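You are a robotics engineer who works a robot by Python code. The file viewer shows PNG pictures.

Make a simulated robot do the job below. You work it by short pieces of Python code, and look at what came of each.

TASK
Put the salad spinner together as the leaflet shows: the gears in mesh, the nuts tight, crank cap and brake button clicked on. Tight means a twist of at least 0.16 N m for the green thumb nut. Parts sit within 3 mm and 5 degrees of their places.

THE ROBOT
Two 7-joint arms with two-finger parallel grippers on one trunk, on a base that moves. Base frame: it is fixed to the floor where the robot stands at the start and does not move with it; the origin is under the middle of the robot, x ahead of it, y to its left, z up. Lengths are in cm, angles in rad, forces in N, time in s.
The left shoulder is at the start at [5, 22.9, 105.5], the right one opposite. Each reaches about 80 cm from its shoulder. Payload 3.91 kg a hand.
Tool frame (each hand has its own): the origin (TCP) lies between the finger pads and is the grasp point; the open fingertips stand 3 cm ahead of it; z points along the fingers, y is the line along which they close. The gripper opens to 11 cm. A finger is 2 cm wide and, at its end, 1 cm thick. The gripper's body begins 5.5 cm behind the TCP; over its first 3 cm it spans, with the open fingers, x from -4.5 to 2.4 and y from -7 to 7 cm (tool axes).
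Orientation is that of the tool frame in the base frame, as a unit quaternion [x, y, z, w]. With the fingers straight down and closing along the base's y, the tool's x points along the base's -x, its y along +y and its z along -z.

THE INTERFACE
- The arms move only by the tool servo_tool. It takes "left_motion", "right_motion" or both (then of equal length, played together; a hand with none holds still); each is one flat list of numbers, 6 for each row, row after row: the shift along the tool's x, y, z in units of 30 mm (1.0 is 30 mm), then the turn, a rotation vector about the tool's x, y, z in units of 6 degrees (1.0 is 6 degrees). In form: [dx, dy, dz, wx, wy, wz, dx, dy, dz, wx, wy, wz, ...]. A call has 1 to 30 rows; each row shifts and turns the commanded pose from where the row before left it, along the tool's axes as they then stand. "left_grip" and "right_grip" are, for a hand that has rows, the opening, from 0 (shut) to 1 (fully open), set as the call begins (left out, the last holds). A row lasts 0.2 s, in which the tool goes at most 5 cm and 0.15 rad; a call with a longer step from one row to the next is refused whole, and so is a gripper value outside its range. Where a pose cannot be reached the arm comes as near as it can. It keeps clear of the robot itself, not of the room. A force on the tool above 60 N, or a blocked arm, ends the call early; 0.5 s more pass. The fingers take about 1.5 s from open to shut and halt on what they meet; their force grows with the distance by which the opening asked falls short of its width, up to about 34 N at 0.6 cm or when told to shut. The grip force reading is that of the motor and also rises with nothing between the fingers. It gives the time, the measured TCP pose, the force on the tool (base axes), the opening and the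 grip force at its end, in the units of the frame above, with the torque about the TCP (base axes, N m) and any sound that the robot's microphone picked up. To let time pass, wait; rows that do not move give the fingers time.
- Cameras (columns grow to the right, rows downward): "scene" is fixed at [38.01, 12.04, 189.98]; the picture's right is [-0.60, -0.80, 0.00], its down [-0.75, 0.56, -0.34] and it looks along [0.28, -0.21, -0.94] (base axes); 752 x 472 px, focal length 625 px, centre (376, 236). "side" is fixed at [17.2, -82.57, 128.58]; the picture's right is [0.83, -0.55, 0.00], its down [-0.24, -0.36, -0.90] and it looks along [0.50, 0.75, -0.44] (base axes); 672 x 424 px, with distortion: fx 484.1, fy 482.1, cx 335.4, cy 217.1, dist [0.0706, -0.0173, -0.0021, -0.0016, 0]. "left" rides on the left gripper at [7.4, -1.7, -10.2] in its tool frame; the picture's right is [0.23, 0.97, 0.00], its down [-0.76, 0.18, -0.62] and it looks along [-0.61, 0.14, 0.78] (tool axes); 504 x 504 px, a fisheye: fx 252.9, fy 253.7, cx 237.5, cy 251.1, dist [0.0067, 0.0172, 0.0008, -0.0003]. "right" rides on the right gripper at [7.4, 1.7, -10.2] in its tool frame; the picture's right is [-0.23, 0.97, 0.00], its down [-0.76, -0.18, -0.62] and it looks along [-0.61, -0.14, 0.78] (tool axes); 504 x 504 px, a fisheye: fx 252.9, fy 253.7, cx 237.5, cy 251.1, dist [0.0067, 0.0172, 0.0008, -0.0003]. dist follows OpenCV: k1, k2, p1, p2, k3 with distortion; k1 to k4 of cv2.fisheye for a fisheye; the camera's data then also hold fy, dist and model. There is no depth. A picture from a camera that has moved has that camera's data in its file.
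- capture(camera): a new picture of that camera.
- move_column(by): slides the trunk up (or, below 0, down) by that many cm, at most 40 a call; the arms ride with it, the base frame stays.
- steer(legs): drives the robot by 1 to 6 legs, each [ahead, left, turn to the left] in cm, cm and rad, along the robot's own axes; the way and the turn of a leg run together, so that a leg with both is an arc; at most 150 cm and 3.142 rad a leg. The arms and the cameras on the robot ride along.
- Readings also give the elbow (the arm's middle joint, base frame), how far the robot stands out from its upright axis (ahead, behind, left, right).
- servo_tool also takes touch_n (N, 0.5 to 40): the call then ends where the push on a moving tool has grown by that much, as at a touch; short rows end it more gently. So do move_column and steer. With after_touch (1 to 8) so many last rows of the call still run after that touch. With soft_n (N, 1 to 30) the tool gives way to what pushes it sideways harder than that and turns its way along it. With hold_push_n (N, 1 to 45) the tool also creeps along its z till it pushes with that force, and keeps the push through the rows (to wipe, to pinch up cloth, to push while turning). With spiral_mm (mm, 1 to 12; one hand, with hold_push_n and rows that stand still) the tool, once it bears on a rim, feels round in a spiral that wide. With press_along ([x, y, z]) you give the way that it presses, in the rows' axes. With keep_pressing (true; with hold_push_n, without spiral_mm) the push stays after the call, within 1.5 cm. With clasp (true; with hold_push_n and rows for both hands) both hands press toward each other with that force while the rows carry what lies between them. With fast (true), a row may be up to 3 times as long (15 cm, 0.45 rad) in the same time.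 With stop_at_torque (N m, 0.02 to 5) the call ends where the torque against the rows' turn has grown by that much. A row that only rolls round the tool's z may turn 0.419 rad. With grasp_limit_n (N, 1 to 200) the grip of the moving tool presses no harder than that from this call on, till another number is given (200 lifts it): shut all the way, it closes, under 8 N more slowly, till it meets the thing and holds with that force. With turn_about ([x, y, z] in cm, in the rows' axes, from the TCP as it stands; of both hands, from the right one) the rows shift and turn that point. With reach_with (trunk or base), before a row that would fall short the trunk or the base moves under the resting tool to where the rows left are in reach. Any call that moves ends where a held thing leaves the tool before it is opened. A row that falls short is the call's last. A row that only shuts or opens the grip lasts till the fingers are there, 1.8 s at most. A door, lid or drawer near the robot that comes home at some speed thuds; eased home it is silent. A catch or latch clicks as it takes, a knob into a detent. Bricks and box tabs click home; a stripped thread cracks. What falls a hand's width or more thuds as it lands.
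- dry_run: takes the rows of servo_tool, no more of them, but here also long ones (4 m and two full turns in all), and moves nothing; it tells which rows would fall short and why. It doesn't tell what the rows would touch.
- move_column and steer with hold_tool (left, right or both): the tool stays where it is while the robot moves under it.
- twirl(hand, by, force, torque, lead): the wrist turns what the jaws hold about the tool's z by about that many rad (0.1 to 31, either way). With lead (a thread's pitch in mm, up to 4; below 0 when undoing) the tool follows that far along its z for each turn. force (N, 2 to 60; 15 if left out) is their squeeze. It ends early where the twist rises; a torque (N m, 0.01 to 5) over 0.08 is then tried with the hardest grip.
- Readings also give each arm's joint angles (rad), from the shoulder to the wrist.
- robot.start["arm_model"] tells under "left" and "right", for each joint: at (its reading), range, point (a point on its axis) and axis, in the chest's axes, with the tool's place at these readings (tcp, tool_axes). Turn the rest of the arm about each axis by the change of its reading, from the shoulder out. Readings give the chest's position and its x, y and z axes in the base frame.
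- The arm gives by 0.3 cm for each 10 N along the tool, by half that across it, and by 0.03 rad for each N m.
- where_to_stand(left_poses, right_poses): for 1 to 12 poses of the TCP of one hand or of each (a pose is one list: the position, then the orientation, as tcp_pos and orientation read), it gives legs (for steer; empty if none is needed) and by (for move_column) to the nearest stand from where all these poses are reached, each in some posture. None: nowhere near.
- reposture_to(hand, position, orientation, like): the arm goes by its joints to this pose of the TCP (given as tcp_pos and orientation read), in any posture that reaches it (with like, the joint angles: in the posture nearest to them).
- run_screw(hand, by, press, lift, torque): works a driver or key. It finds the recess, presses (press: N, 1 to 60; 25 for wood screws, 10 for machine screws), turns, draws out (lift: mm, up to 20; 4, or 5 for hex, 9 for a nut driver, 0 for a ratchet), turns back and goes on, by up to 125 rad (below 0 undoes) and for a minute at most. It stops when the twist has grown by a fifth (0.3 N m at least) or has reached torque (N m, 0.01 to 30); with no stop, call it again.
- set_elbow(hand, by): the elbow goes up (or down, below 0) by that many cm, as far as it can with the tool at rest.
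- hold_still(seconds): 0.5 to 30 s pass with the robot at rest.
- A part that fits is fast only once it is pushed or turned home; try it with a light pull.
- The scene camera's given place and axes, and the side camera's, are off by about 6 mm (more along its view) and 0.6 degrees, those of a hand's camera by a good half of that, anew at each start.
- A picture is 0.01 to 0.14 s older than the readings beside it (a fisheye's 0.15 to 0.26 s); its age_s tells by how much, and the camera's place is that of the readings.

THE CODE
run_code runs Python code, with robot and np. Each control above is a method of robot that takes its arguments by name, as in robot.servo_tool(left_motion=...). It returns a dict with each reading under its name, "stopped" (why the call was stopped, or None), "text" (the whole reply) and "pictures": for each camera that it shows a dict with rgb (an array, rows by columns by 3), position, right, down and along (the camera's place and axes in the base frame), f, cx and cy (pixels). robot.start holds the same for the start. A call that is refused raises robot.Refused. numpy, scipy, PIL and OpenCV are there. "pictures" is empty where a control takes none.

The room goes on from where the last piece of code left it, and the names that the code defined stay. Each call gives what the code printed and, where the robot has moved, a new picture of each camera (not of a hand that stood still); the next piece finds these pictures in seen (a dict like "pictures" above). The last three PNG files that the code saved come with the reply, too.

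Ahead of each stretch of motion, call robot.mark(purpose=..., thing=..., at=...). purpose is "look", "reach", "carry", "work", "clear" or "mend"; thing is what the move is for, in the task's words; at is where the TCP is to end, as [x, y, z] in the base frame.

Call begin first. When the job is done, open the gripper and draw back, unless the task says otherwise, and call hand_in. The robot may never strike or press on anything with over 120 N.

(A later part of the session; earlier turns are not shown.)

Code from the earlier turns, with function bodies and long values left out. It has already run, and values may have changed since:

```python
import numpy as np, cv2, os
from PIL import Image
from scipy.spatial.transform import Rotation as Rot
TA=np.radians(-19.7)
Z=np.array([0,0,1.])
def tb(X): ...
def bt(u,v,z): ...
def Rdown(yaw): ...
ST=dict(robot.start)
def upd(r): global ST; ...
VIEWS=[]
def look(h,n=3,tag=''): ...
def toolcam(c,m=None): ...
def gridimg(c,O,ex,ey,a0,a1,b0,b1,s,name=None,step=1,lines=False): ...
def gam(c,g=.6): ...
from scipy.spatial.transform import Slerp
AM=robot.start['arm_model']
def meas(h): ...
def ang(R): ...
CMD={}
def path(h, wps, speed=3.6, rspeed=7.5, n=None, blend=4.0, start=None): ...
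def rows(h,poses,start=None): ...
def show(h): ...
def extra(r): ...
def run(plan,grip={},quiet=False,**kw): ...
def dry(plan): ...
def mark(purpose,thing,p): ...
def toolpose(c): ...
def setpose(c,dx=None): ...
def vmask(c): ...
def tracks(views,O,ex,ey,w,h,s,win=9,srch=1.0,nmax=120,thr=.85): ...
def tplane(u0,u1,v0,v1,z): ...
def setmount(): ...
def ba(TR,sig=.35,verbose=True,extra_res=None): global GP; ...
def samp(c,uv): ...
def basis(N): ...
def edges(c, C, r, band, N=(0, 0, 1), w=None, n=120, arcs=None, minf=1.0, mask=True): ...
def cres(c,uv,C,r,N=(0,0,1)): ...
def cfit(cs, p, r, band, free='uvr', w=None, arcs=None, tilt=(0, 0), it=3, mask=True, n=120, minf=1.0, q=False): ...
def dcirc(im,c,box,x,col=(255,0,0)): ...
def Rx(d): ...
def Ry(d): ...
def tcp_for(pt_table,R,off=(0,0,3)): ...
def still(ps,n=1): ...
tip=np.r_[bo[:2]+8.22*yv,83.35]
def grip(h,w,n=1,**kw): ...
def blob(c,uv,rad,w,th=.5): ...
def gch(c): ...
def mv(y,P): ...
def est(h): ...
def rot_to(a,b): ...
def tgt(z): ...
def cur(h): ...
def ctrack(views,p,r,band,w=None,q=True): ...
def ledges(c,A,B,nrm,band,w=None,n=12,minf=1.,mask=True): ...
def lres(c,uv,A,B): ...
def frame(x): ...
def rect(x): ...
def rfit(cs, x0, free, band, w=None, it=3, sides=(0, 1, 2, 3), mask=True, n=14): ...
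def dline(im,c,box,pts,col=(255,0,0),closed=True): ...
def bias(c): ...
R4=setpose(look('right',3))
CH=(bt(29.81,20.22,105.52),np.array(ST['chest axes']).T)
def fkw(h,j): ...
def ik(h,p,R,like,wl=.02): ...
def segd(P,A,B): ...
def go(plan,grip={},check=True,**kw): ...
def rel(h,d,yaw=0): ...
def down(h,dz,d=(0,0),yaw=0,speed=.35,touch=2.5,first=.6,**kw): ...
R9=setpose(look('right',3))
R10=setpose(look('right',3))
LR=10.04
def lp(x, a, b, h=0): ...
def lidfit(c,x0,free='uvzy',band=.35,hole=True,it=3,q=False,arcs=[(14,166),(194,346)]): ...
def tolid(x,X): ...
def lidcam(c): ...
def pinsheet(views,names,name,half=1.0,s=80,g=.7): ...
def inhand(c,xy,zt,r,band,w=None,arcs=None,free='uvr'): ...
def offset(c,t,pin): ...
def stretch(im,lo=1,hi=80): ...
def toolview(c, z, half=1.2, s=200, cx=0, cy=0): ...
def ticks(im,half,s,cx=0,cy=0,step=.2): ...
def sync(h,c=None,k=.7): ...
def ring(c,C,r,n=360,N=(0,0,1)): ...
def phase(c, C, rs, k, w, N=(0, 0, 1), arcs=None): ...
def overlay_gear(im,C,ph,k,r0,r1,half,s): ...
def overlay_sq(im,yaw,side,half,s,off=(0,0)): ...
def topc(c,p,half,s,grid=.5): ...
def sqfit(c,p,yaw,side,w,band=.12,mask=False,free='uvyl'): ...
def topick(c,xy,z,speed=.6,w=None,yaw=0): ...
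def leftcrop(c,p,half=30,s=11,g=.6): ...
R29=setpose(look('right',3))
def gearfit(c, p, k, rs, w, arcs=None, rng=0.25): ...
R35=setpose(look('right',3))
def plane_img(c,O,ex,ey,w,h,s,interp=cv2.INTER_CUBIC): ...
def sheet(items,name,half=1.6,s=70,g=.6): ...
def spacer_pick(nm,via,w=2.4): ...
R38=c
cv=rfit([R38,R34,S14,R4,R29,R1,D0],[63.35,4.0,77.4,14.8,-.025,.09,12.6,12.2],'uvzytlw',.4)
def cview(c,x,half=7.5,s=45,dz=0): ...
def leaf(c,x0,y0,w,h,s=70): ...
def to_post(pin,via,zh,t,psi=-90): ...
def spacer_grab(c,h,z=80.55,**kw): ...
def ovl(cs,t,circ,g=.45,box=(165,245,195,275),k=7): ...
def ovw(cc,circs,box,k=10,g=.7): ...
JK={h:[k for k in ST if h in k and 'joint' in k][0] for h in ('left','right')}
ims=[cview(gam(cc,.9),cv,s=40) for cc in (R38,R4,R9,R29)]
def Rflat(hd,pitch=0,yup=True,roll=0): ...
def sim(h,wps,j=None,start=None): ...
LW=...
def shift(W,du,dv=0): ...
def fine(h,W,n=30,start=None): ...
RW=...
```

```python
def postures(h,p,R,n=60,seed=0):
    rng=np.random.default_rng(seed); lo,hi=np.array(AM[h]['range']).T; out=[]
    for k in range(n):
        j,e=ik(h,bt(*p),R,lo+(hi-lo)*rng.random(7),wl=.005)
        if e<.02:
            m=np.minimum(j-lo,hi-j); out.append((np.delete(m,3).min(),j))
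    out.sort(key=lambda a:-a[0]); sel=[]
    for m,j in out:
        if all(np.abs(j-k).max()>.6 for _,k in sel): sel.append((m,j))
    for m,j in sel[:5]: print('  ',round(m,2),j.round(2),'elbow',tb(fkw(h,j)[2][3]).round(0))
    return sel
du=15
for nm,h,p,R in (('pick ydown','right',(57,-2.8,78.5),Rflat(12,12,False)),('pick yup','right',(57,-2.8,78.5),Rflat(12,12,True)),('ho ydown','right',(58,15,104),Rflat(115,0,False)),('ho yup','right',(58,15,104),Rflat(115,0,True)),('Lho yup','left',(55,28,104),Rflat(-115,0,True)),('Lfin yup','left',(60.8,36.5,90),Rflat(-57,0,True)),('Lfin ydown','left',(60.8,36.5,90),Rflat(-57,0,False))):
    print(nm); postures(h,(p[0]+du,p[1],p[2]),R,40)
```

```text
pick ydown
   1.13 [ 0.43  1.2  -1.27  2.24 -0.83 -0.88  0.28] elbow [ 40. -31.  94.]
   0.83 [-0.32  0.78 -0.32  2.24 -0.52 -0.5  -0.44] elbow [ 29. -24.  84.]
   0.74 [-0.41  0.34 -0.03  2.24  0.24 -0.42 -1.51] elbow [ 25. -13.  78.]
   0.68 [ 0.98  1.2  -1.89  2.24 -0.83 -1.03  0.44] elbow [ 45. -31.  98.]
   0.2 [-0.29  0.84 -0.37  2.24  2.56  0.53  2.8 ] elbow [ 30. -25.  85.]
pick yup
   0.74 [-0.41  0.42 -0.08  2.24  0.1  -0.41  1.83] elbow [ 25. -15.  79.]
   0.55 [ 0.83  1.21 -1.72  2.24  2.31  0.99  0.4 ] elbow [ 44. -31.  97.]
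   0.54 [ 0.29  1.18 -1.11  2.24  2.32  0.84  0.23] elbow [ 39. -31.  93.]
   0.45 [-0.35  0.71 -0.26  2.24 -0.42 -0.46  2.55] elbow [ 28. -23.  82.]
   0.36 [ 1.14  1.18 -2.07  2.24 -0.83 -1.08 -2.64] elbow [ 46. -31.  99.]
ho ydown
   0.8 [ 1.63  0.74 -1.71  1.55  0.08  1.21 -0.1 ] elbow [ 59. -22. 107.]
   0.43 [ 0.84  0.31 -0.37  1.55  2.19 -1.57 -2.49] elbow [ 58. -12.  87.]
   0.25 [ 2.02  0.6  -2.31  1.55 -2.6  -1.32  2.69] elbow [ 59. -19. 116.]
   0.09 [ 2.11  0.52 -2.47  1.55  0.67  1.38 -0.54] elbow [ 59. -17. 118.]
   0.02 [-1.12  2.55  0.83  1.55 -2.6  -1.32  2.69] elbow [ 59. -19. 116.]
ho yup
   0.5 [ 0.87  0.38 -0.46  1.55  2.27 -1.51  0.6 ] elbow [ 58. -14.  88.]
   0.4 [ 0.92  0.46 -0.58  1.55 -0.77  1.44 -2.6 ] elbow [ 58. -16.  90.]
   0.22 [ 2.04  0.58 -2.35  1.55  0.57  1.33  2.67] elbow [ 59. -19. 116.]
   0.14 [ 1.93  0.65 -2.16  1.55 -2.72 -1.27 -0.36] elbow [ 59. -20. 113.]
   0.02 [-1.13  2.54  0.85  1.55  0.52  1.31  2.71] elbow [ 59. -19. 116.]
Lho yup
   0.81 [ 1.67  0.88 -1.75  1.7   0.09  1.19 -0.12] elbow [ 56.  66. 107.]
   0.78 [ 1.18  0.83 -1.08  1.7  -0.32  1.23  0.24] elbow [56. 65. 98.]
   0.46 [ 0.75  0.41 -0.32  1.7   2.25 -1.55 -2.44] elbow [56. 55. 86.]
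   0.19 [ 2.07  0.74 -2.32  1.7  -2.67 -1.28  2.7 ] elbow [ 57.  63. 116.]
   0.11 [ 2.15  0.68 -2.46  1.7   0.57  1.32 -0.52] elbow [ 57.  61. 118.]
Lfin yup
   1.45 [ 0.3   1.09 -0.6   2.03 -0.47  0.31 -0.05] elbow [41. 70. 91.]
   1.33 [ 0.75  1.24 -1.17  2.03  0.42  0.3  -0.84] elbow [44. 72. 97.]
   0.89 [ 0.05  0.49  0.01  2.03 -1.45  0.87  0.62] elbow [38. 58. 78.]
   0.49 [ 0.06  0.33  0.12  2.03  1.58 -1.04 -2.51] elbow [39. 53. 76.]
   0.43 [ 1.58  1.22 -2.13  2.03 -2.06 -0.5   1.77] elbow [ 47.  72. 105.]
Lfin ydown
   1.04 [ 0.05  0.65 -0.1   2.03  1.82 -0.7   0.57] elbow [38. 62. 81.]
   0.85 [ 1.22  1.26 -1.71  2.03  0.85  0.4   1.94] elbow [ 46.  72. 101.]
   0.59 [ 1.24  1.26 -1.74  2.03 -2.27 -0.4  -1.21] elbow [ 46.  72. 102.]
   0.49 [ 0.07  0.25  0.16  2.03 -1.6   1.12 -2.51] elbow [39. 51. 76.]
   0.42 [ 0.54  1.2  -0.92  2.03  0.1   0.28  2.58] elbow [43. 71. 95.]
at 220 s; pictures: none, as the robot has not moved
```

```python
du=15
j0,e=ik('right',bt(67.4,38,97),Rdown(-90),np.array(ST[JK['right']]))
j1,e=ik('right',bt(51+du,-4.2,82),Rflat(12,15,False),np.array([0.43,1.2,-1.27,2.24,-0.83,-0.88,0.28])); print(j1.round(2),e)
jm=(j0+j1)/2+np.array([.1,.25,0,.15,0,.15,0])
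def jpath(h,js,n):
    # quadratic through the three postures
    f=np.linspace(0,1,n+1)[1:]; f=f*f*(3-2*f)*.5+f*.5
    return [fkw(h,js[0]*(1-x)*(1-2*x)+js[1]*4*x*(1-x)+js[2]*x*(2*x-1)) for x in f]
P=jpath('right',(j0,jm,j1),14)
for p,R,pts in P: print((tb(p)-[du,0,0]).round(0),'z',tb(R.apply([0,0,1])).round(2),'x',tb(R.apply([1,0,0])).round(2),'wrist',(tb(pts[5])-[du,0,0]).round(0))
RW=[((57,-2.8,78.5),Rflat(12,12,False)),((57,-2,88),Rflat(22,5,False)),((57,6,100),Rflat(70,0,False)),((58,15,104),Rflat(115,0,False))]
pl=[(bt(67.4,38,97),Rdown(-90))]+[(p,R) for p,R,_ in P]
pl+=fine('right',shift(RW,du),12,start=pl[-1]); dry({'right':pl})
j=j0
for p,R in pl: j,e=ik('right',p,R,j); print(j.round(2),round(e,2))
```

```text
[ 0.37  1.42 -1.31  2.48 -0.82 -0.96  0.29] 6.912723196874979e-06
[54. 36. 96.] z [-0.05  0.11 -0.99] x [0.05 0.99 0.1 ] wrist [ 55.  34. 115.]
[55. 34. 95.] z [-0.11  0.25 -0.96] x [0.13 0.96 0.23] wrist [ 57.  30. 114.]
[56. 32. 94.] z [-0.15  0.41 -0.9 ] x [0.24 0.9  0.37] wrist [ 59.  24. 111.]
[57. 29. 93.] z [-0.17  0.58 -0.8 ] x [0.38 0.78 0.49] wrist [ 60.  18. 108.]
[57. 26. 92.] z [-0.14  0.74 -0.66] x [0.54 0.62 0.57] wrist [ 60.  12. 105.]
[57. 23. 91.] z [-0.06  0.86 -0.5 ] x [0.69 0.4  0.6 ] wrist [ 58.   7. 101.]
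[57. 20. 90.] z [ 0.07  0.93 -0.35] x [0.81 0.16 0.57] wrist [55.  3. 97.]
[56. 17. 90.] z [ 0.24  0.95 -0.22] x [ 0.87 -0.11  0.48] wrist [52. -1. 94.]
[56. 13. 89.] z [ 0.43  0.89 -0.14] x [ 0.86 -0.36  0.36] wrist [48. -4. 91.]
[56.  9. 87.] z [ 0.61  0.79 -0.11] x [ 0.78 -0.57  0.24] wrist [44. -5. 90.]
[55.  6. 86.] z [ 0.76  0.64 -0.12] x [ 0.65 -0.75  0.13] wrist [41. -7. 88.]
[54.  2. 84.] z [ 0.86  0.48 -0.16] x [ 0.49 -0.87  0.05] wrist [37. -7. 88.]
[52. -2. 83.] z [ 0.92  0.33 -0.21] x [ 0.34 -0.94  0.01] wrist [35. -8. 87.]
[51. -4. 82.] z [ 0.94  0.2  -0.26] x [ 0.21 -0.98  0.  ] wrist [33. -8. 87.]
27 every row is in reach
[ 1.8  -0.31 -1.47  1.16 -1.38  1.68 -0.09] 0.0
[ 1.74 -0.2  -1.45  1.24 -1.38  1.61 -0.07] 0.0
[ 1.66 -0.05 -1.41  1.34 -1.37  1.51 -0.04] 0.0
[ 1.56  0.11 -1.37  1.46 -1.36  1.39 -0.01] 0.0
[ 1.44  0.27 -1.31  1.59 -1.34  1.24  0.03] 0.0
[ 1.3   0.44 -1.26  1.72 -1.33  1.08  0.08] 0.0
[ 1.14  0.61 -1.2   1.85 -1.3   0.88  0.14] 0.0
[ 0.99  0.76 -1.15  1.97 -1.28  0.65  0.2 ] 0.0
[ 0.85  0.91 -1.12  2.08 -1.28  0.4   0.3 ] 0.0
[ 0.86  1.07 -1.29  2.19 -1.3   0.06  0.45] 0.0
[ 0.89  1.19 -1.45  2.27 -1.03 -0.24  0.29] 0.0
[ 0.81  1.28 -1.49  2.35 -0.95 -0.47  0.29] 0.0
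[ 0.74  1.35 -1.52  2.41 -0.9  -0.68  0.3 ] 0.0
[ 0.68  1.39 -1.55  2.45 -0.86 -0.85  0.31] 0.0
[ 0.63  1.43 -1.58  2.48 -0.83 -0.99  0.32] 0.0
[ 0.65  1.35 -1.57  2.41 -0.82 -0.98  0.33] 0.0
[ 0.66  1.29 -1.56  2.32 -0.82 -0.96  0.34] 0.0
[ 0.67  1.22 -1.55  2.24 -0.83 -0.95  0.36] 0.0
[ 0.71  1.28 -1.52  2.3  -0.84 -0.88  0.37] 0.0
[ 0.75  1.34 -1.5   2.35 -0.85 -0.8   0.38] 0.0
[ 0.79  1.4  -1.46  2.39 -0.85 -0.72  0.41] 0.0
[ 0.86  1.45 -1.36  2.36 -1.05 -0.36  0.69] 0.0
[ 1.38  1.43 -1.72  2.28 -2.13 -0.22  1.88] 0.0
[ 1.82  1.3  -2.05  2.15 -2.7  -0.45  2.58] 0.0
[ 1.88  1.11 -2.08  1.98 -2.78 -0.71  2.72] 0.0
[ 1.87  0.91 -2.06  1.78 -2.81 -0.97  2.8 ] 0.0
[ 1.85  0.69 -2.02  1.55 -2.83 -1.24  2.86] 0.0
at 220 s; pictures: scene, side
```

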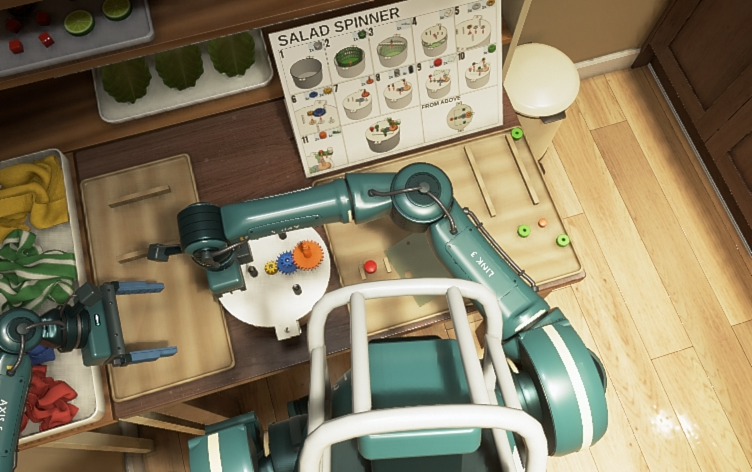

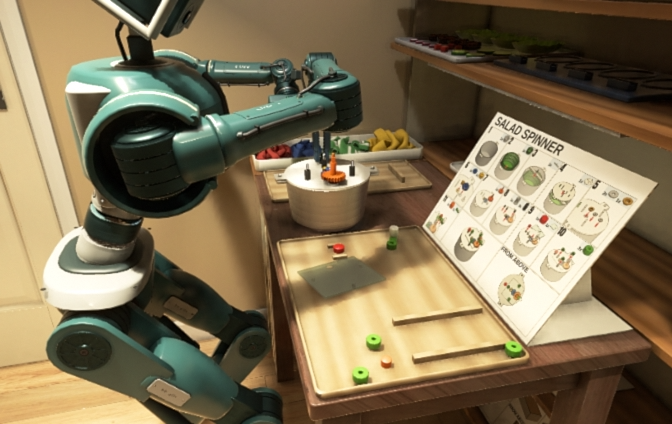

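```python
mark('clear','spring',(67.4,38,97))
grip('right',2.3,quiet=True)
go({'right':path('right',[((67.38,38.03,97.5),None)],speed=2.5)},quiet=True)
mark('reach','red button',(65.75,14.7,80.2))
r=upd(robot.steer(legs=[[-16,0,0]])); print(r['text'][:300])
for h in ('left','right'):
    e=est(h); CMD[h]=(e[0],CMD[h][1]); show(h)
print(tb(ST['chest position']),ST['robot x, y, heading'],TA)
```

```text
time: 223.6
left_tcp_pos: [61.84, 33.0, 92.62]
left_orientation: [-0.521, 0.739, -0.248, -0.346]
left_wrist_force: [-0.3, 0.7, -0.2]
left_torque: [-0.01, -0.02, -0.03]
left_grip_width: 9.79
left_gripper_force: 0.2
left_joint angles: [1.803, 1.682, -1.805, 1.997, -0.745, 1.323, -1.356]
left_elbow: [4
left cmd [47.11 51.88 92.63] 90.0 [ -0.   -43.89] | meas [47.1  51.91 92.62] 89.81 [  0.4  -44.16] | fk [47.12 51.85 92.65] 89.8 [  0.3  -44.13] | F [-0.5  0.6 -0.2] T [-0.   -0.02 -0.03] w 9.79 gf 0.2 j [1.803, 1.682, -1.805, 1.997, -0.745, 1.323, -1.356]
right cmd [51.44 37.86 97.55] -90.0 [0. 0.] | meas [51.45 37.81 97.64] -90.0 [-0.15  0.39] | fk [51.43 37.92 97.46] -89.9 [-0.19  0.47] | F [ 0.6 -0.4  0.3] T [-0.    0.04 -0.02] w 2.3 gf 0.0 j [1.81, -0.304, -1.463, 1.164, -1.37, 1.684, -0.086]
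[ 13.97663548  20.23585088 105.38      ] [20.08, 14.29, -0.346] -0.3438298626428829
at 224 s; pictures: scene, right, left, side
```

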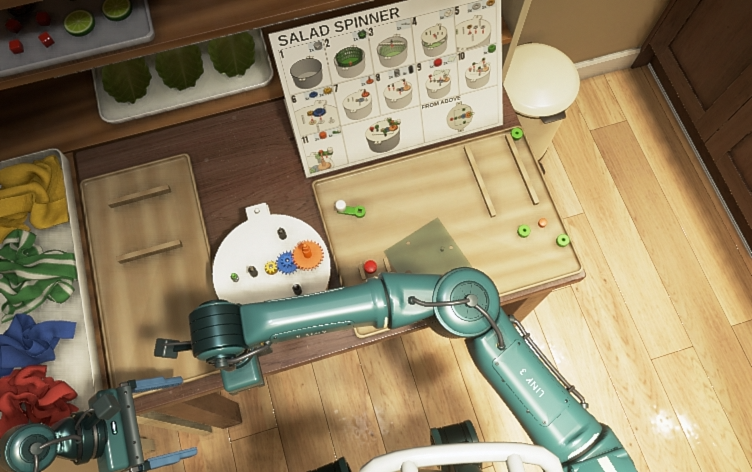

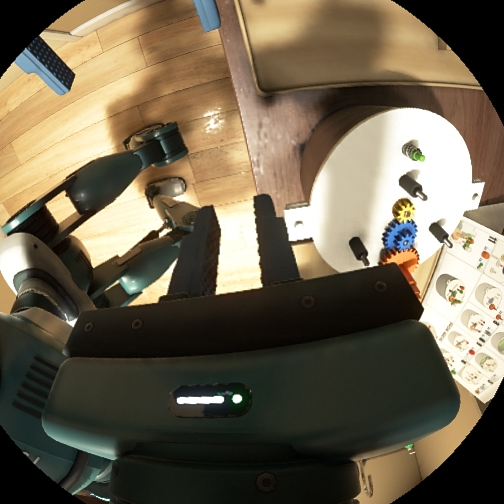

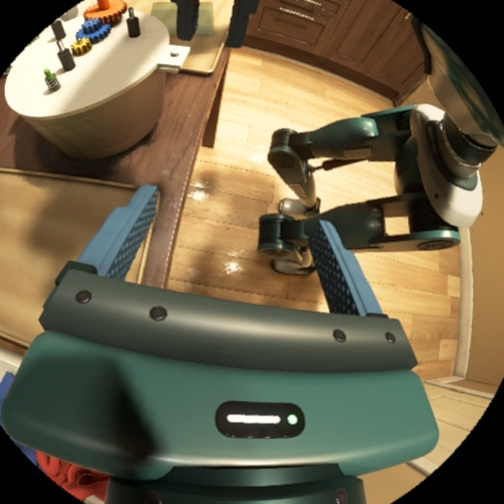

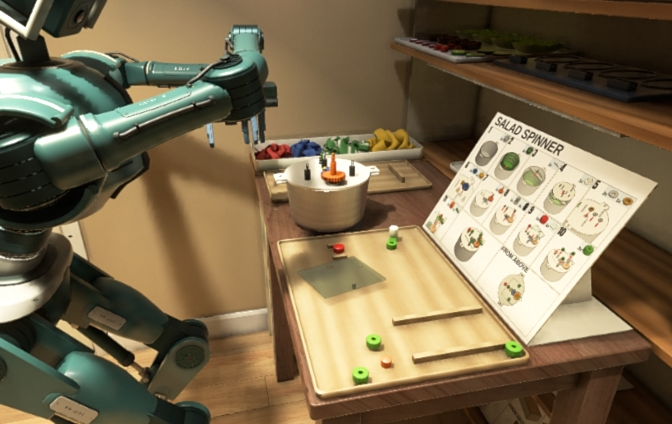

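```python
c=setpose(look('right',6)); tc=toolcam(gam(c,.6))
Image.fromarray(gridimg(tc,np.array([1.,0,0]),np.array([0,1.,0]),np.array([0,0,1.]),-4,4,-6,4,80,None,1)).save('a.png')
sd=setpose(look('side',8))
Image.fromarray(np.clip(gam(sd,.8)['rgb'][225:335,262:402],0,255).astype(np.uint8)).resize((1260,990),Image.BICUBIC).save('b.png')
Image.fromarray(topc(gam(R29,.8),(56,-4,77.2),6,70)).save('c.png')
```

```text
at 224 s; pictures: a.png, b.png, c.png
```

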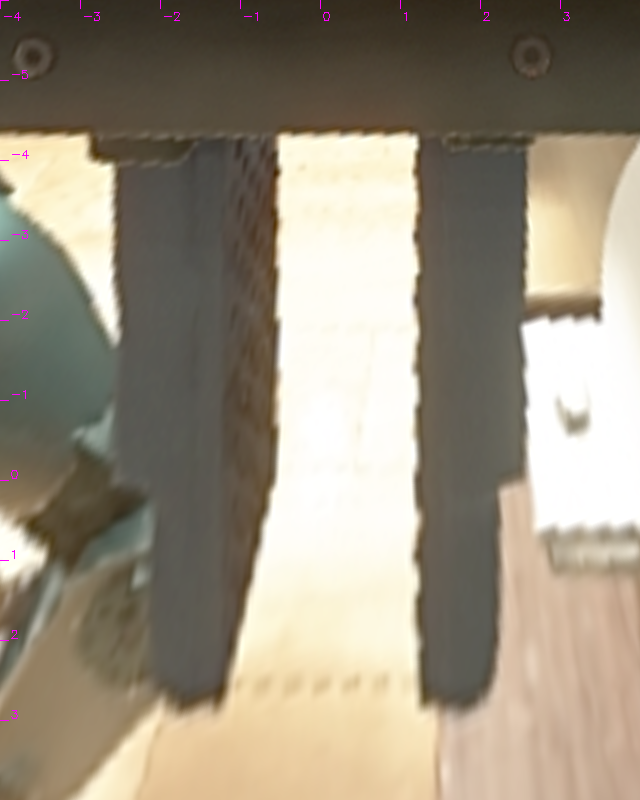

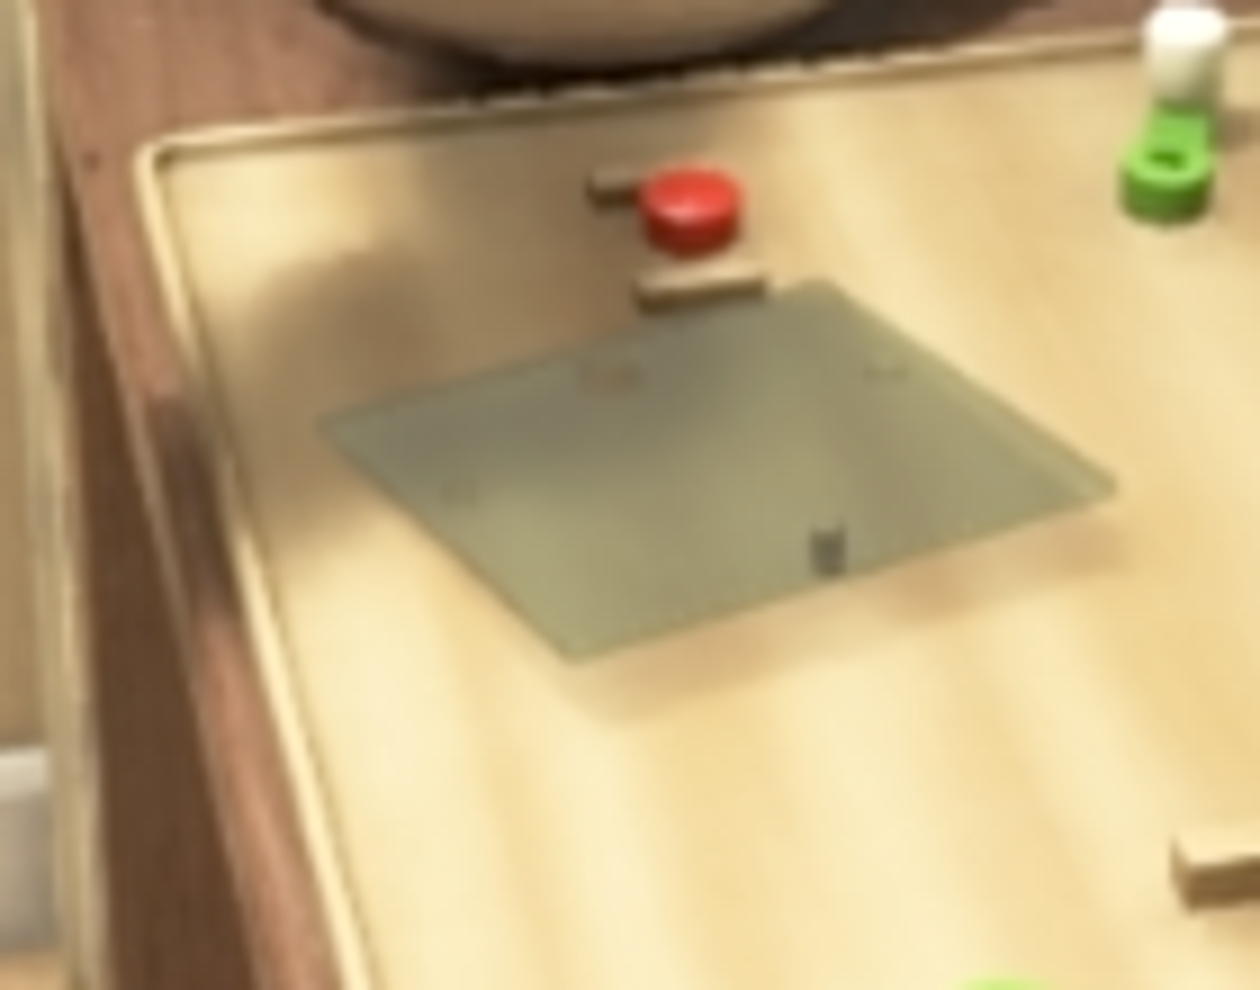

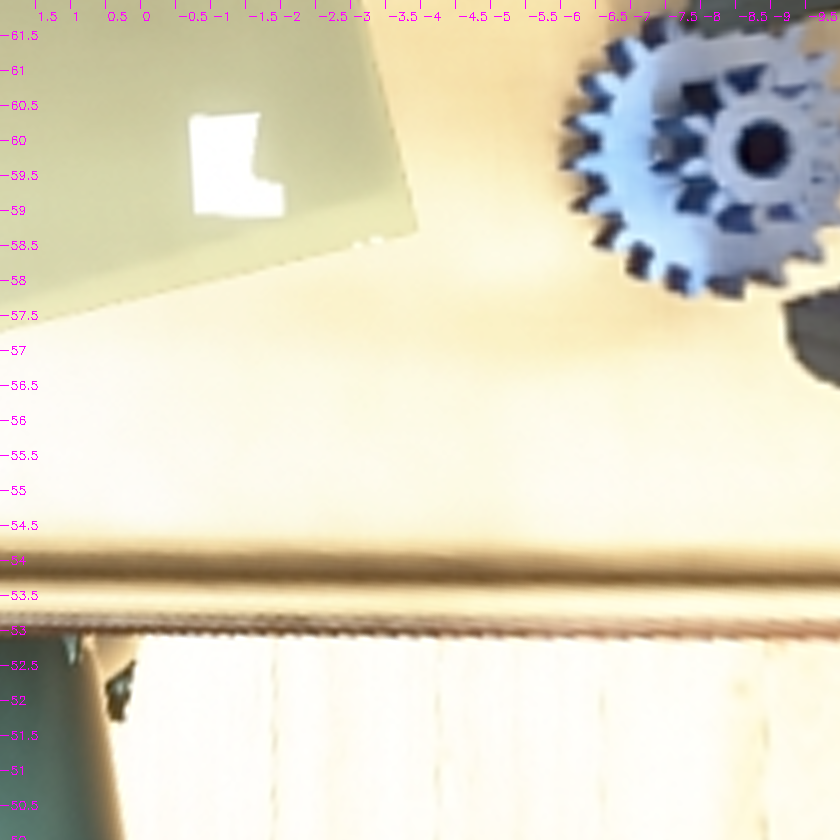

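```python
s=setpose(look('scene',6))
def handpts(w=2.):
    P=[]
    for sy in (-1,1):
        for z,th in ((3.2,1),(1.5,1),(0,1.4),(-2,1.4),(-4,1.7),(-5.5,1.7)):
            for x in (-1,1): P+=[(x,sy*w/2,z),(x,sy*(w/2+th),z)]
    for z in (-5.5,-8.5,-11):
        for y in np.linspace(-7,7,8): P+=[(2.4,y,z),(-2.4,y,z)]
        for y in (-2.5,0,2.5): P+=[(-4.5,y,z)]
    for z in (-13,-16,-19,-22):
        for a in np.linspace(0,2*np.pi,10,endpoint=False): P.append((4.8*np.cos(a),4.8*np.sin(a),z))
    return np.array(P)
def hp(h,w):
    sy=1 if h=='right' else -1; C_=np.array([8.15,sy*1.87,-11.15])
    return np.vstack([handpts(w),[C_+1.45*np.array(k) for k in np.array(np.meshgrid([-1,1],[-1,1],[-1,1])).T.reshape(-1,3)]])
def cyl(X,u,v,r,z): 
    a=np.hypot(X[:,0]-u,X[:,1]-v)-r; b=X[:,2]-z; return np.where((a<0)&(b<0),np.maximum(a,b),np.hypot(np.maximum(a,0),np.maximum(b,0)))
def box(X,u0,u1,v0,v1,z):
    D=np.c_[np.maximum(u0-X[:,0],X[:,0]-u1),np.maximum(v0-X[:,1],X[:,1]-v1),X[:,2]-z]; return np.where((D<0).all(1),D.max(1),np.linalg.norm(np.maximum(D,0),axis=1))
OBS={'table':lambda X:box(X,52.4,120,-25,120,76.4),'rim':lambda X:box(X,53.1,53.7,-24,20,77.15),'bowl':lambda X:cyl(X,67.22,31.68,LR+.1,87.8),'tabs':lambda X:box(X,54.5,80,29.8,33.5,88.6),'shaft':lambda X:cyl(X,67.2,25.05,.7,94.5),'ogear':lambda X:cyl(X,67.2,25.05,2.7,89.7),
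 'pL':lambda X:cyl(X,67.25,34.7,.7,91.5),'pF':lambda X:cyl(X,72.4,28.4,.7,91.5),'pN':lambda X:cyl(X,62,28.4,.7,91.5),'stem':lambda X:cyl(X,67.25,37.9,1.2,91),'leaf':lambda X:np.where((X[:,1]>-21)&(X[:,1]<22.5),(87.6+.585*(X[:,2]-77)-X[:,0])*.863,99)}
def room(h,pl,w=2.,skip=()):
    H=hp(h,w); best={}
    for i,(p,R) in enumerate(pl):
        X=tb(p+R.apply(H))
        for k,f in OBS.items():
            m=f(X).min()
            if k not in skip and m<best.get(k,(99,))[0]: best[k]=(round(m,1),i)
    print(h,'room',{k:v for k,v in best.items() if v[0]<5})
def steps(h,pl):
    q=[CMD[h]]+list(pl); print(h,len(pl),'max step',max(np.linalg.norm(a[0]-b[0]) for a,b in zip(q,q[1:])).round(2),max((a[1].inv()*b[1]).magnitude() for a,b in zip(q,q[1:])).round(3))
print(LR,CH[0],ST['chest position'])
# the cover as it will lie when tipped
eS=np.array([np.sin(np.radians(14.3)),-np.cos(np.radians(14.3)),0]); eT=np.array([np.cos(np.radians(14.3)),np.sin(np.radians(14.3)),0]); pit=np.radians(10.4)
far=np.array([63.49,3.75,76.55])+6.47*eT; dT=eT*np.cos(pit)-np.array([0,0,np.sin(pit)]); near=far-12.94*dT+.5*eS
Rp=Rflat(14.3,10.4,False)*Rot.from_euler('y',8,degrees=True); zt=tb(Rp.apply([0,0,1])); print(near,zt)
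stage=near-4.7*zt
j0=np.array(ST[JK['right']]); j1,e=ik('right',bt(*stage),Rp,np.array([0.43,1.2,-1.27,2.24,-0.83,-0.88,0.28])); print(j1.round(2),e)
jm=(j0+j1)/2+np.array([.2,.3,0,.25,0,.1,0])
P=jpath('right',(j0,jm,j1),26); e0=CMD['right'][0]-fkw('right',j0)[0]
plR=[(p+e0*(1-(i+1)/26),R) for i,(p,R,_) in enumerate(P)]; plR[-1]=(bt(*stage),Rp)
for p,R in plR[1::3]: print(tb(p).round(1),tb(R.apply([0,0,1])).round(2))
room('right',plR,1.4); steps('right',plR)
Rpress=Rdown(115)*Rot.from_euler('y',35,degrees=True); print(tb(Rpress.apply([0,0,1])))
tip=np.array([69.0,3.6,77.55]); press=tip-tb(Rpress.apply([-.7,0,3.15]))
plL=path('left',[((54,44,99),None),((61,24,101),Rpress),(press+[-1,3,9],Rpress),(press+[0,0,1.5],Rpress)],speed=4.3,blend=6)
room('left',plL,4); steps('left',plL); print(press)
```

```text
10.04 [ 34.88130307   8.98772476 105.52      ] [19.98, 14.34, 105.38]
[57.5499661   1.71991685 78.88591774] [ 0.97819638  0.10571597 -0.17876235]
[-0.64  1.01 -0.9   2.49 -1.54 -1.11  0.13] 0.5631187463633024
[53.6 37.  96.3] [-0.06  0.15 -0.99]
[56.2 35.2 94. ] [-0.15  0.43 -0.89]
[57.6 32.6 91.6] [-0.17  0.73 -0.66]
[58.  29.2 89.8] [-0.07  0.94 -0.34]
[57.8 24.6 88.5] [ 0.17  0.99 -0.04]
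[57.6 18.9 87. ] [0.48 0.87 0.12]
[56.9 12.4 84.5] [0.77 0.63 0.11]
[55.1  6.1 81.5] [ 0.94  0.34 -0.02]
[53.   1.2 79.7] [ 0.98  0.11 -0.18]
right room {'table': (np.float64(0.0), 21), 'rim': (np.float64(0.1), 19), 'bowl': (np.float64(-1.1), 12), 'tabs': (np.float64(-1.5), 10), 'shaft': (np.float64(0.1), 8), 'ogear': (np.float64(0.1), 10), 'pN': (np.float64(0.9), 9)}
Traceback (most recent call last):
  File "code115", line 43, in <module>
    room('right',plR,1.4); steps('right',plR)
                           ~~~~~^^^^^^^^^^^^^
  File "code115", line 31, in steps
    q=[CMD[h]]+list(pl); print(h,len(pl),'max step',max(np.linalg.norm(a[0]-b[0]) for a,b in zip(q,q[1:])).round(2),max((a[1].inv()*b[1]).magnitude() for a,b in zip(q,q[1:])).round(3))
                                                                                                                    ^^^^^^^^^^^^^^^^^^^^^^^^^^^^^^^^^^^^^^^^^^^^^^^^^^^^^^^^^^^^^^^^
AttributeError: 'float' object has no attribute 'round'
at 224 s; pictures: none, as the robot has not moved
```

```python
print(CH, ST['chest axes'])
def chest():
    global CH
    A=np.array(ST['chest axes'],float).reshape(3,3); CH=(np.array(ST['chest position']),Rot.from_matrix(A.T).as_matrix())
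chest(); print(tb(fkw('right',np.array(ST[JK['right']]))[0]),cur('right'))
def steps(h,pl):
    q=[CMD[h]]+list(pl); print(h,len(pl),'max step %.2f %.3f'%(max(np.linalg.norm(a[0]-b[0]) for a,b in zip(q,q[1:])),max((a[1].inv()*b[1]).magnitude() for a,b in zip(q,q[1:]))))
j0=np.array(ST[JK['right']]); j1,e=ik('right',bt(*stage),Rp,np.array([0.43,1.2,-1.27,2.24,-0.83,-0.88,0.28])); print(j1.round(2),e)
jm=(j0+j1)/2+np.array([.15,.3,0,.3,0,.1,0])
P=jpath('right',(j0,jm,j1),26); e0=CMD['right'][0]-fkw('right',j0)[0]
plR=[(p+e0*(1-(i+1)/26),R) for i,(p,R,_) in enumerate(P)]; plR[-1]=(bt(*stage),Rp)
for p,R in plR[1::3]: print(tb(p).round(1),tb(R.apply([0,0,1])).round(2))
room('right',plR,1.4); steps('right',plR)
Rpress=Rdown(115)*Rot.from_euler('y',35,degrees=True); print(tb(Rpress.apply([0,0,1])))
tip=np.array([69.0,3.6,77.55]); press=tip-tb(Rpress.apply([-.7,0,3.15]))
plL=path('left',[((54,44,99),None),((61,24,101),Rpress),(press+[-1,3,9],Rpress),(press+[0,0,1.5],Rpress)],speed=4.3,blend=6)
room('left',plL,4); steps('left',plL); print(press)
```

```text
(array([ 34.88130307,   8.98772476, 105.52      ]), array([[ 9.399e-01,  3.416e-01, -2.000e-04],
       [-3.416e-01,  9.399e-01,  0.000e+00],
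       [ 1.000e-04,  0.000e+00,  1.000e+00]])) [[0.9394, -0.3428, 0.0002], [0.3428, 0.9394, 0.0], [-0.0002, 0.0, 1.0]]
[51.4288702  37.91574208 97.45656323] [51.43785411 37.86059997 97.54808773]
[ 0.37  1.05 -1.31  2.35 -0.84 -1.17  0.08] 1.5929243891175948e-05
[52.2 36.8 97. ] [-0.05  0.14 -0.99]
[52.8 34.6 96.2] [-0.13  0.4  -0.91]
[52.2 32.  95.7] [-0.18  0.68 -0.71]
[51.4 29.1 96.2] [-0.13  0.91 -0.4 ]
[51.9 25.3 96.6] [ 0.09  0.99 -0.08]
[53.9 19.9 95.2] [0.42 0.9  0.11]
[55.6 13.2 90.8] [0.75 0.66 0.11]
[55.2  6.4 84.8] [ 0.93  0.36 -0.03]
[53.   1.2 79.7] [ 0.98  0.11 -0.18]
right room {'table': (np.float64(1.1), 25), 'rim': (np.float64(0.7), 25), 'tabs': (np.float64(3.9), 6)}
right 26 max step 3.05 0.164
[ 0.24240388 -0.51983679 -0.81915204]
left room {'table': (np.float64(2.4), 19), 'shaft': (np.float64(3.1), 10)}
left 20 max step 4.10 0.065
[68.47875982  4.71780318 80.53183244]
at 224 s; pictures: none, as the robot has not moved
```

```python
stage=near-4.9*zt+[0,0,.5]
j1,e=ik('right',bt(*stage),Rp,j1); jm=(j0+j1)/2+np.array([.15,.3,0,.3,0,.1,0])
P=jpath('right',(j0,jm,j1),30)
plR=[(p+e0*(1-(i+1)/30),R) for i,(p,R,_) in enumerate(P)]; plR[-1]=(bt(*stage),Rp)
room('right',plR,1.4); steps('right',plR)
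mark('reach','clear cover',tuple(stage))
r=go({'right':plR},{'right':1.4})
print(tb(ST['right_elbow']))
```

```text
right room {'table': (np.float64(1.6), 29), 'rim': (np.float64(1.2), 29), 'tabs': (np.float64(4.0), 7)}
right 30 max step 2.63 0.142
right cmd [52.76  1.2  80.26] 96.43 [56.05  6.06] | meas [52.64  1.24 80.  ] 96.29 [56.05  6.01] | fk [52.6   1.4  80.05] 96.29 [56.04  6.02] | F [-0.5 -0.1  0.3] T [ 0.   -0.03  0.  ] w 1.49 gf 0.0 j [-0.14, 0.873, -0.733, 2.365, -0.833, -0.918, -0.188]
t 230.9 stopped None chest [ 13.89  20.32 105.42]
   > right joints allow a turn about the tool's z of: [3.84, -3.142]
[ 17.1172788  -25.58746698  84.66      ]
at 231 s; pictures: scene, right, side
```

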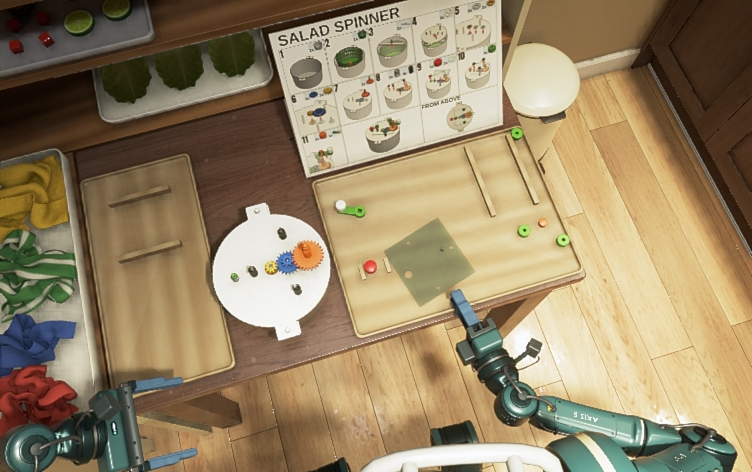

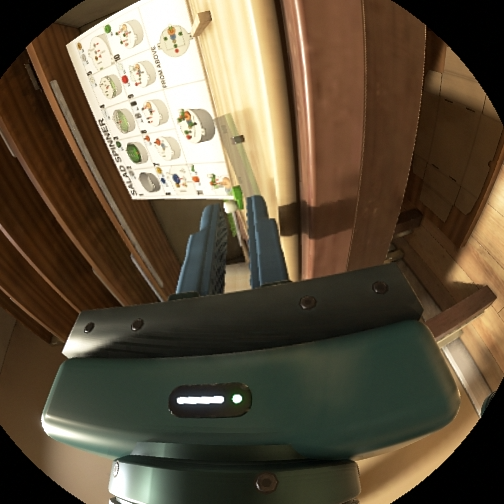

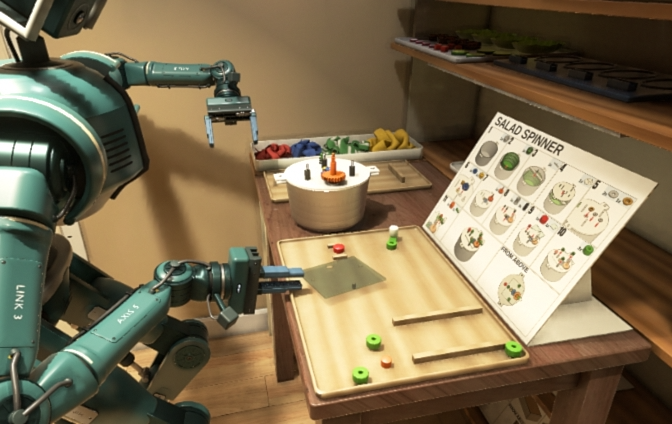

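```python
c=setpose(look('right',6)); s=setpose(look('scene',6)); cP0=c
def vview(c,O,ex,a0,a1,z0,z1,s_=70,g=.9):
    return gridimg(gam(c,g),bt(O[0],O[1],0),bt(*ex),-Z,a0,a1,-z1,-z0,s_,None,1)
Image.fromarray(vview(c,near,eS,-9,9,75,83)).save('a.png')
Image.fromarray(cview(gam(s,.8),cv,half=8)).save('b.png')
```

```text
at 231 s; pictures: a.png, b.png
```

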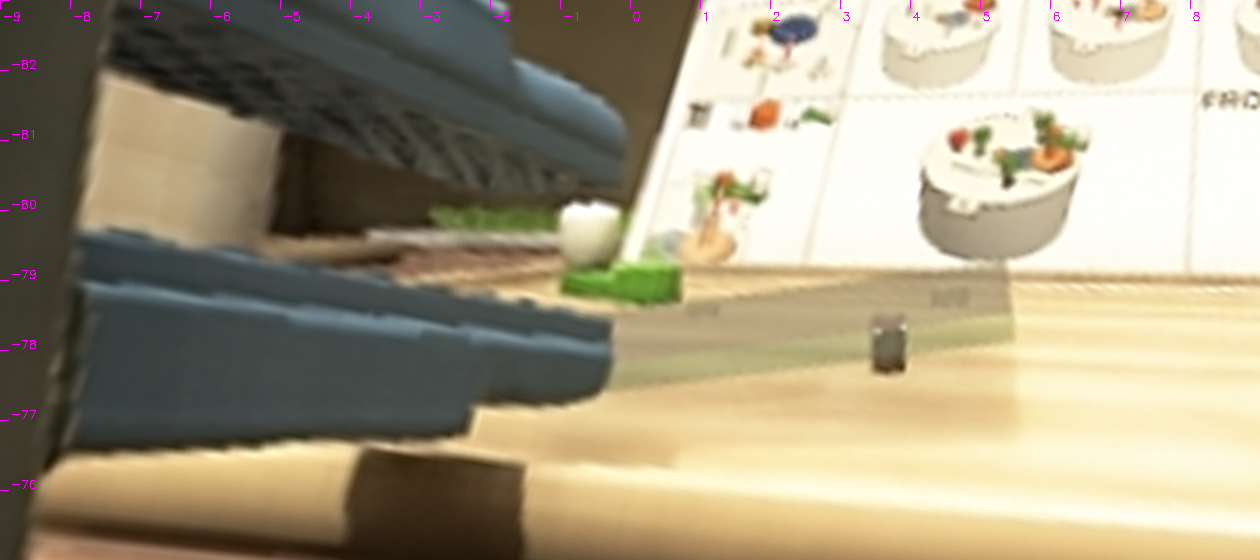

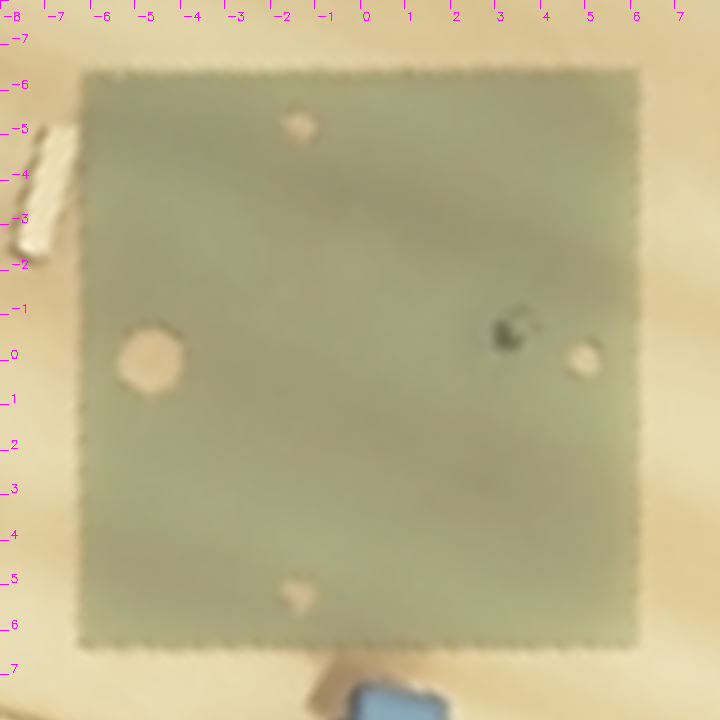

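```python
c=setpose(look('right',30)); pg=np.array([63.49,3.75,0])+3.7*eS+.75*eT
dirv=pg-tb(c['position']); dirv[2]=0; dirv/=np.linalg.norm(dirv); ex=np.array([dirv[1],-dirv[0],0]); print(pg,tb(c['position']))
Image.fromarray(vview(c,pg,ex,-2,2,75.5,78.5,260,1.)).save('a.png')
Image.fromarray(np.hstack([topc(gam(cc,1.),(pg[0],pg[1],77.5),1.6,130) for cc in (R38,R9,R10,R35)])).save('b.png')
early=[v for v in VIEWS if v['hand']=='scene'][0]
Image.fromarray(np.clip(early['rgb'],0,255).astype(np.uint8)).resize((1504,944),Image.BICUBIC).save('c.png')
```

```text
[65.13065815  0.34989105  0.        ] [42.90561305 -7.31098596 80.16344509]
at 231 s; pictures: a.png, b.png, c.png
```

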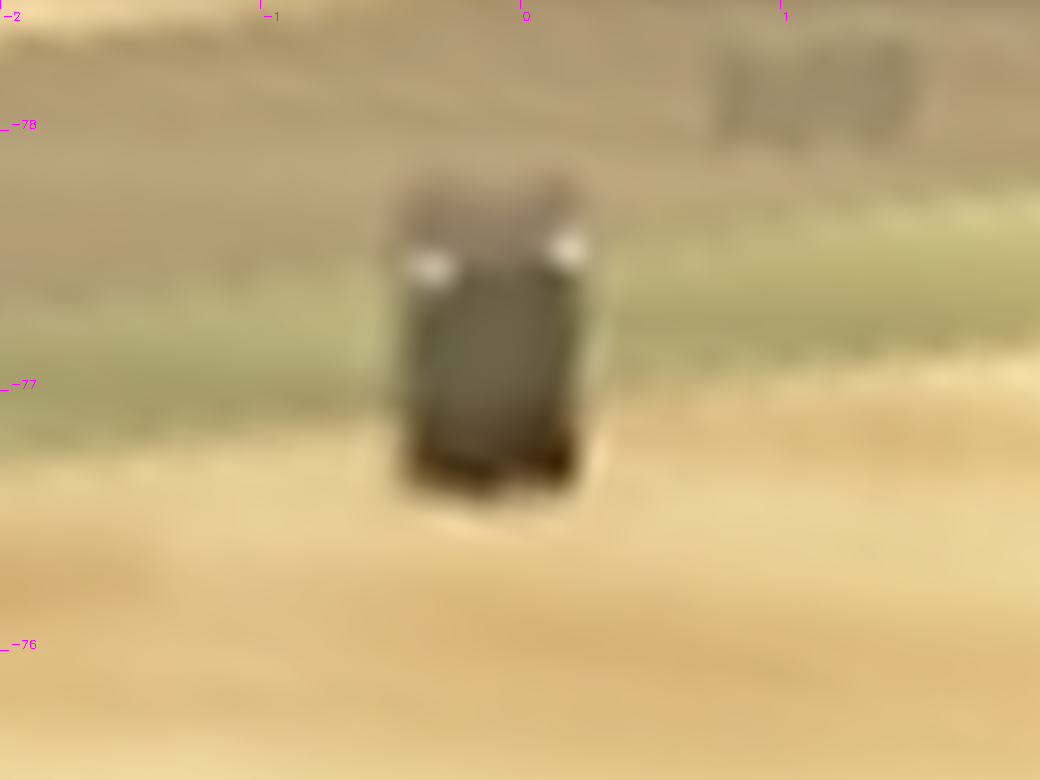

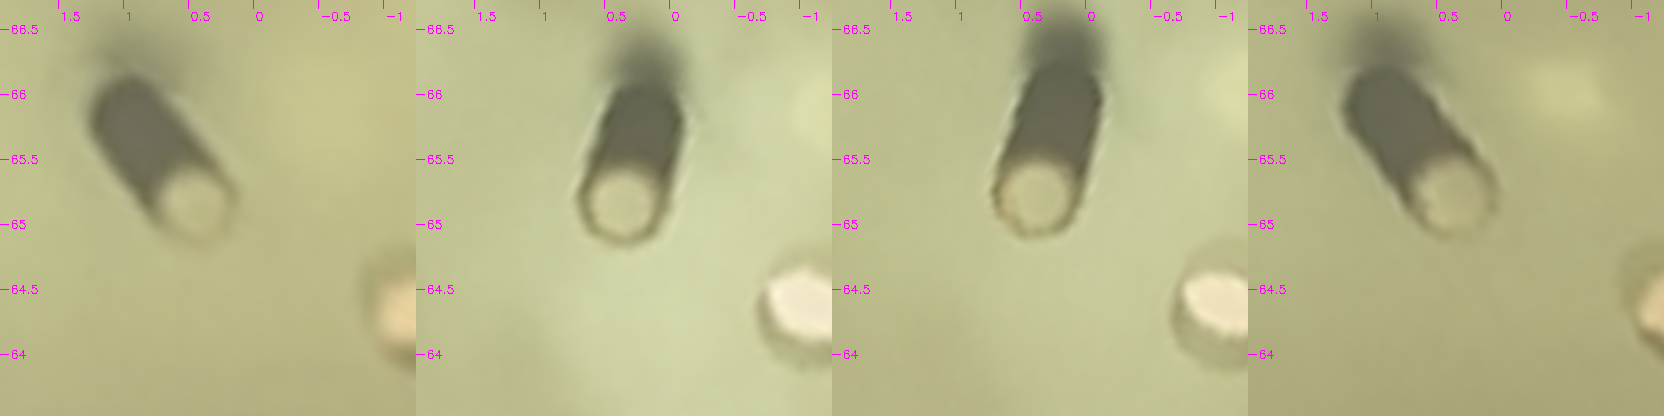

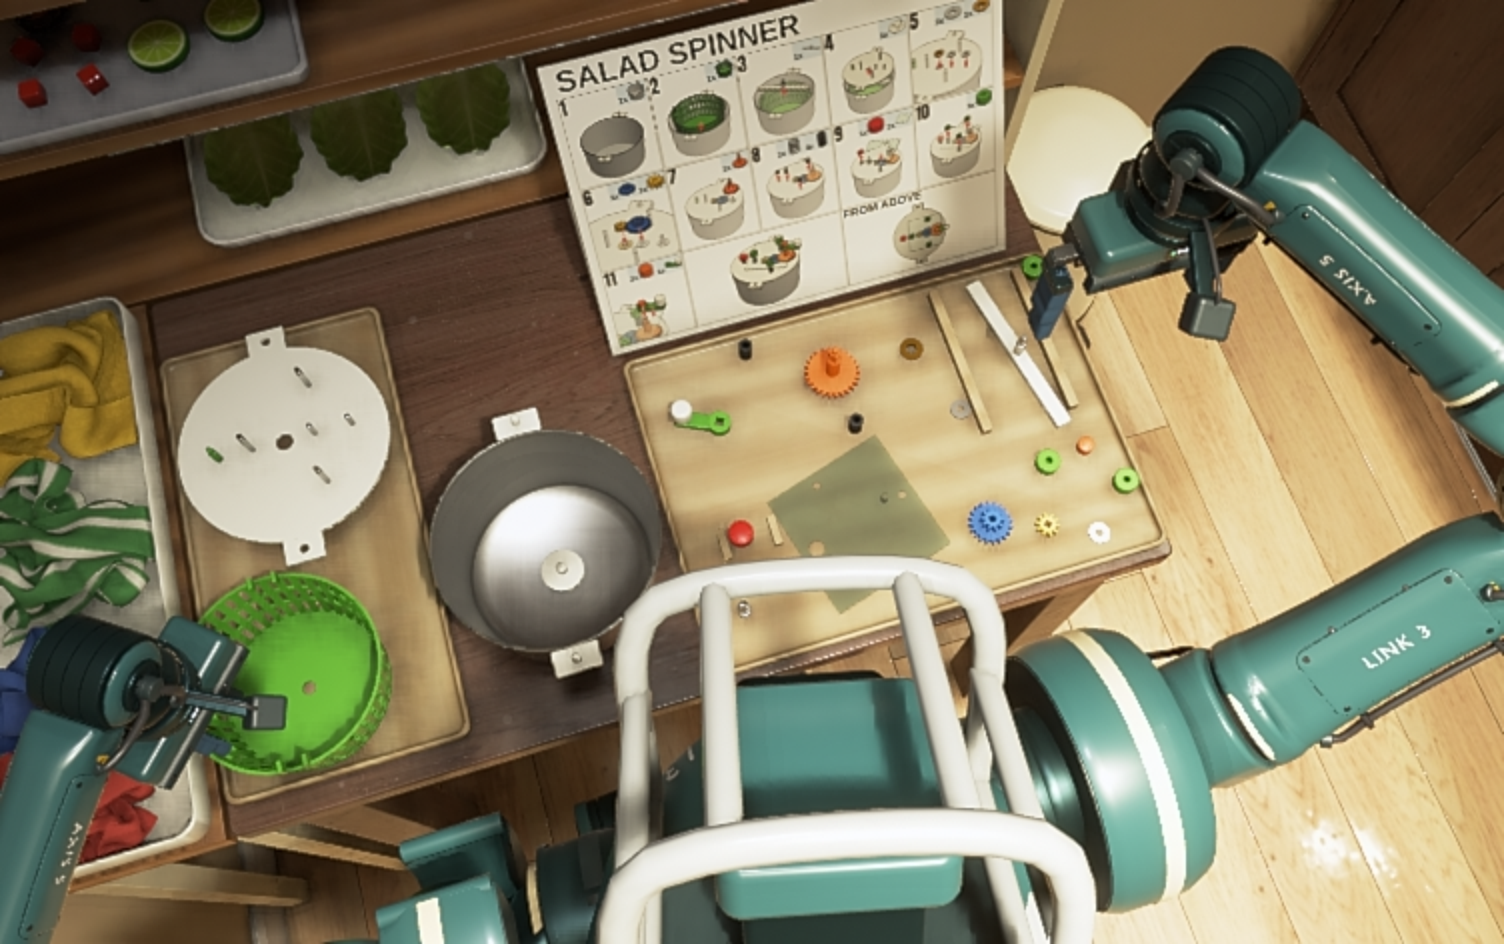

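```python
mark('reach','clear cover',tuple(press))
plL=still(path('left',[((54,44,99),None),((61,24,101),Rpress),(press+[-1,3,9],Rpress),(press+[0,0,1.2],Rpress)],speed=4.3,blend=6),3)
r=go({'left':plL},{'left':0.1})
l=setpose(look('left',5)); print(tb(l['P']))
Image.fromarray(cview(gam(l,.8),cv,half=9)).save('a.png')
c=setpose(look('right',6)); Image.fromarray(vview(c,near,eS,-9,9,75,83)).save('b.png')
```

```text
left cmd [68.48  4.72 81.73] 115.0 [ 13.89 -29.78] | meas [68.88  4.66 82.1 ] 114.75 [ 14.04 -30.04] | fk [68.85  4.79 82.22] 114.89 [ 14.2 -30. ] | F [ 0.  -0.4 -0.1] T [-0.03  0.01  0.03] w 0.0 gf 17.9 j [1.602, -0.038, -1.913, 1.117, -1.386, 0.66, -0.007]
t 236.2 stopped None chest [ 13.99  20.32 105.73]
   > left_mean force: [-0.02, -0.2, -0.14]
   > right_mean force: [0.01, 0.14, 0.11]
   > left joints allow a turn about the tool's z of: [2.967, -3.665]
[68.84232679  4.69937005 82.15585478]
at 236 s; pictures: scene, left, side, a.png, b.png
```

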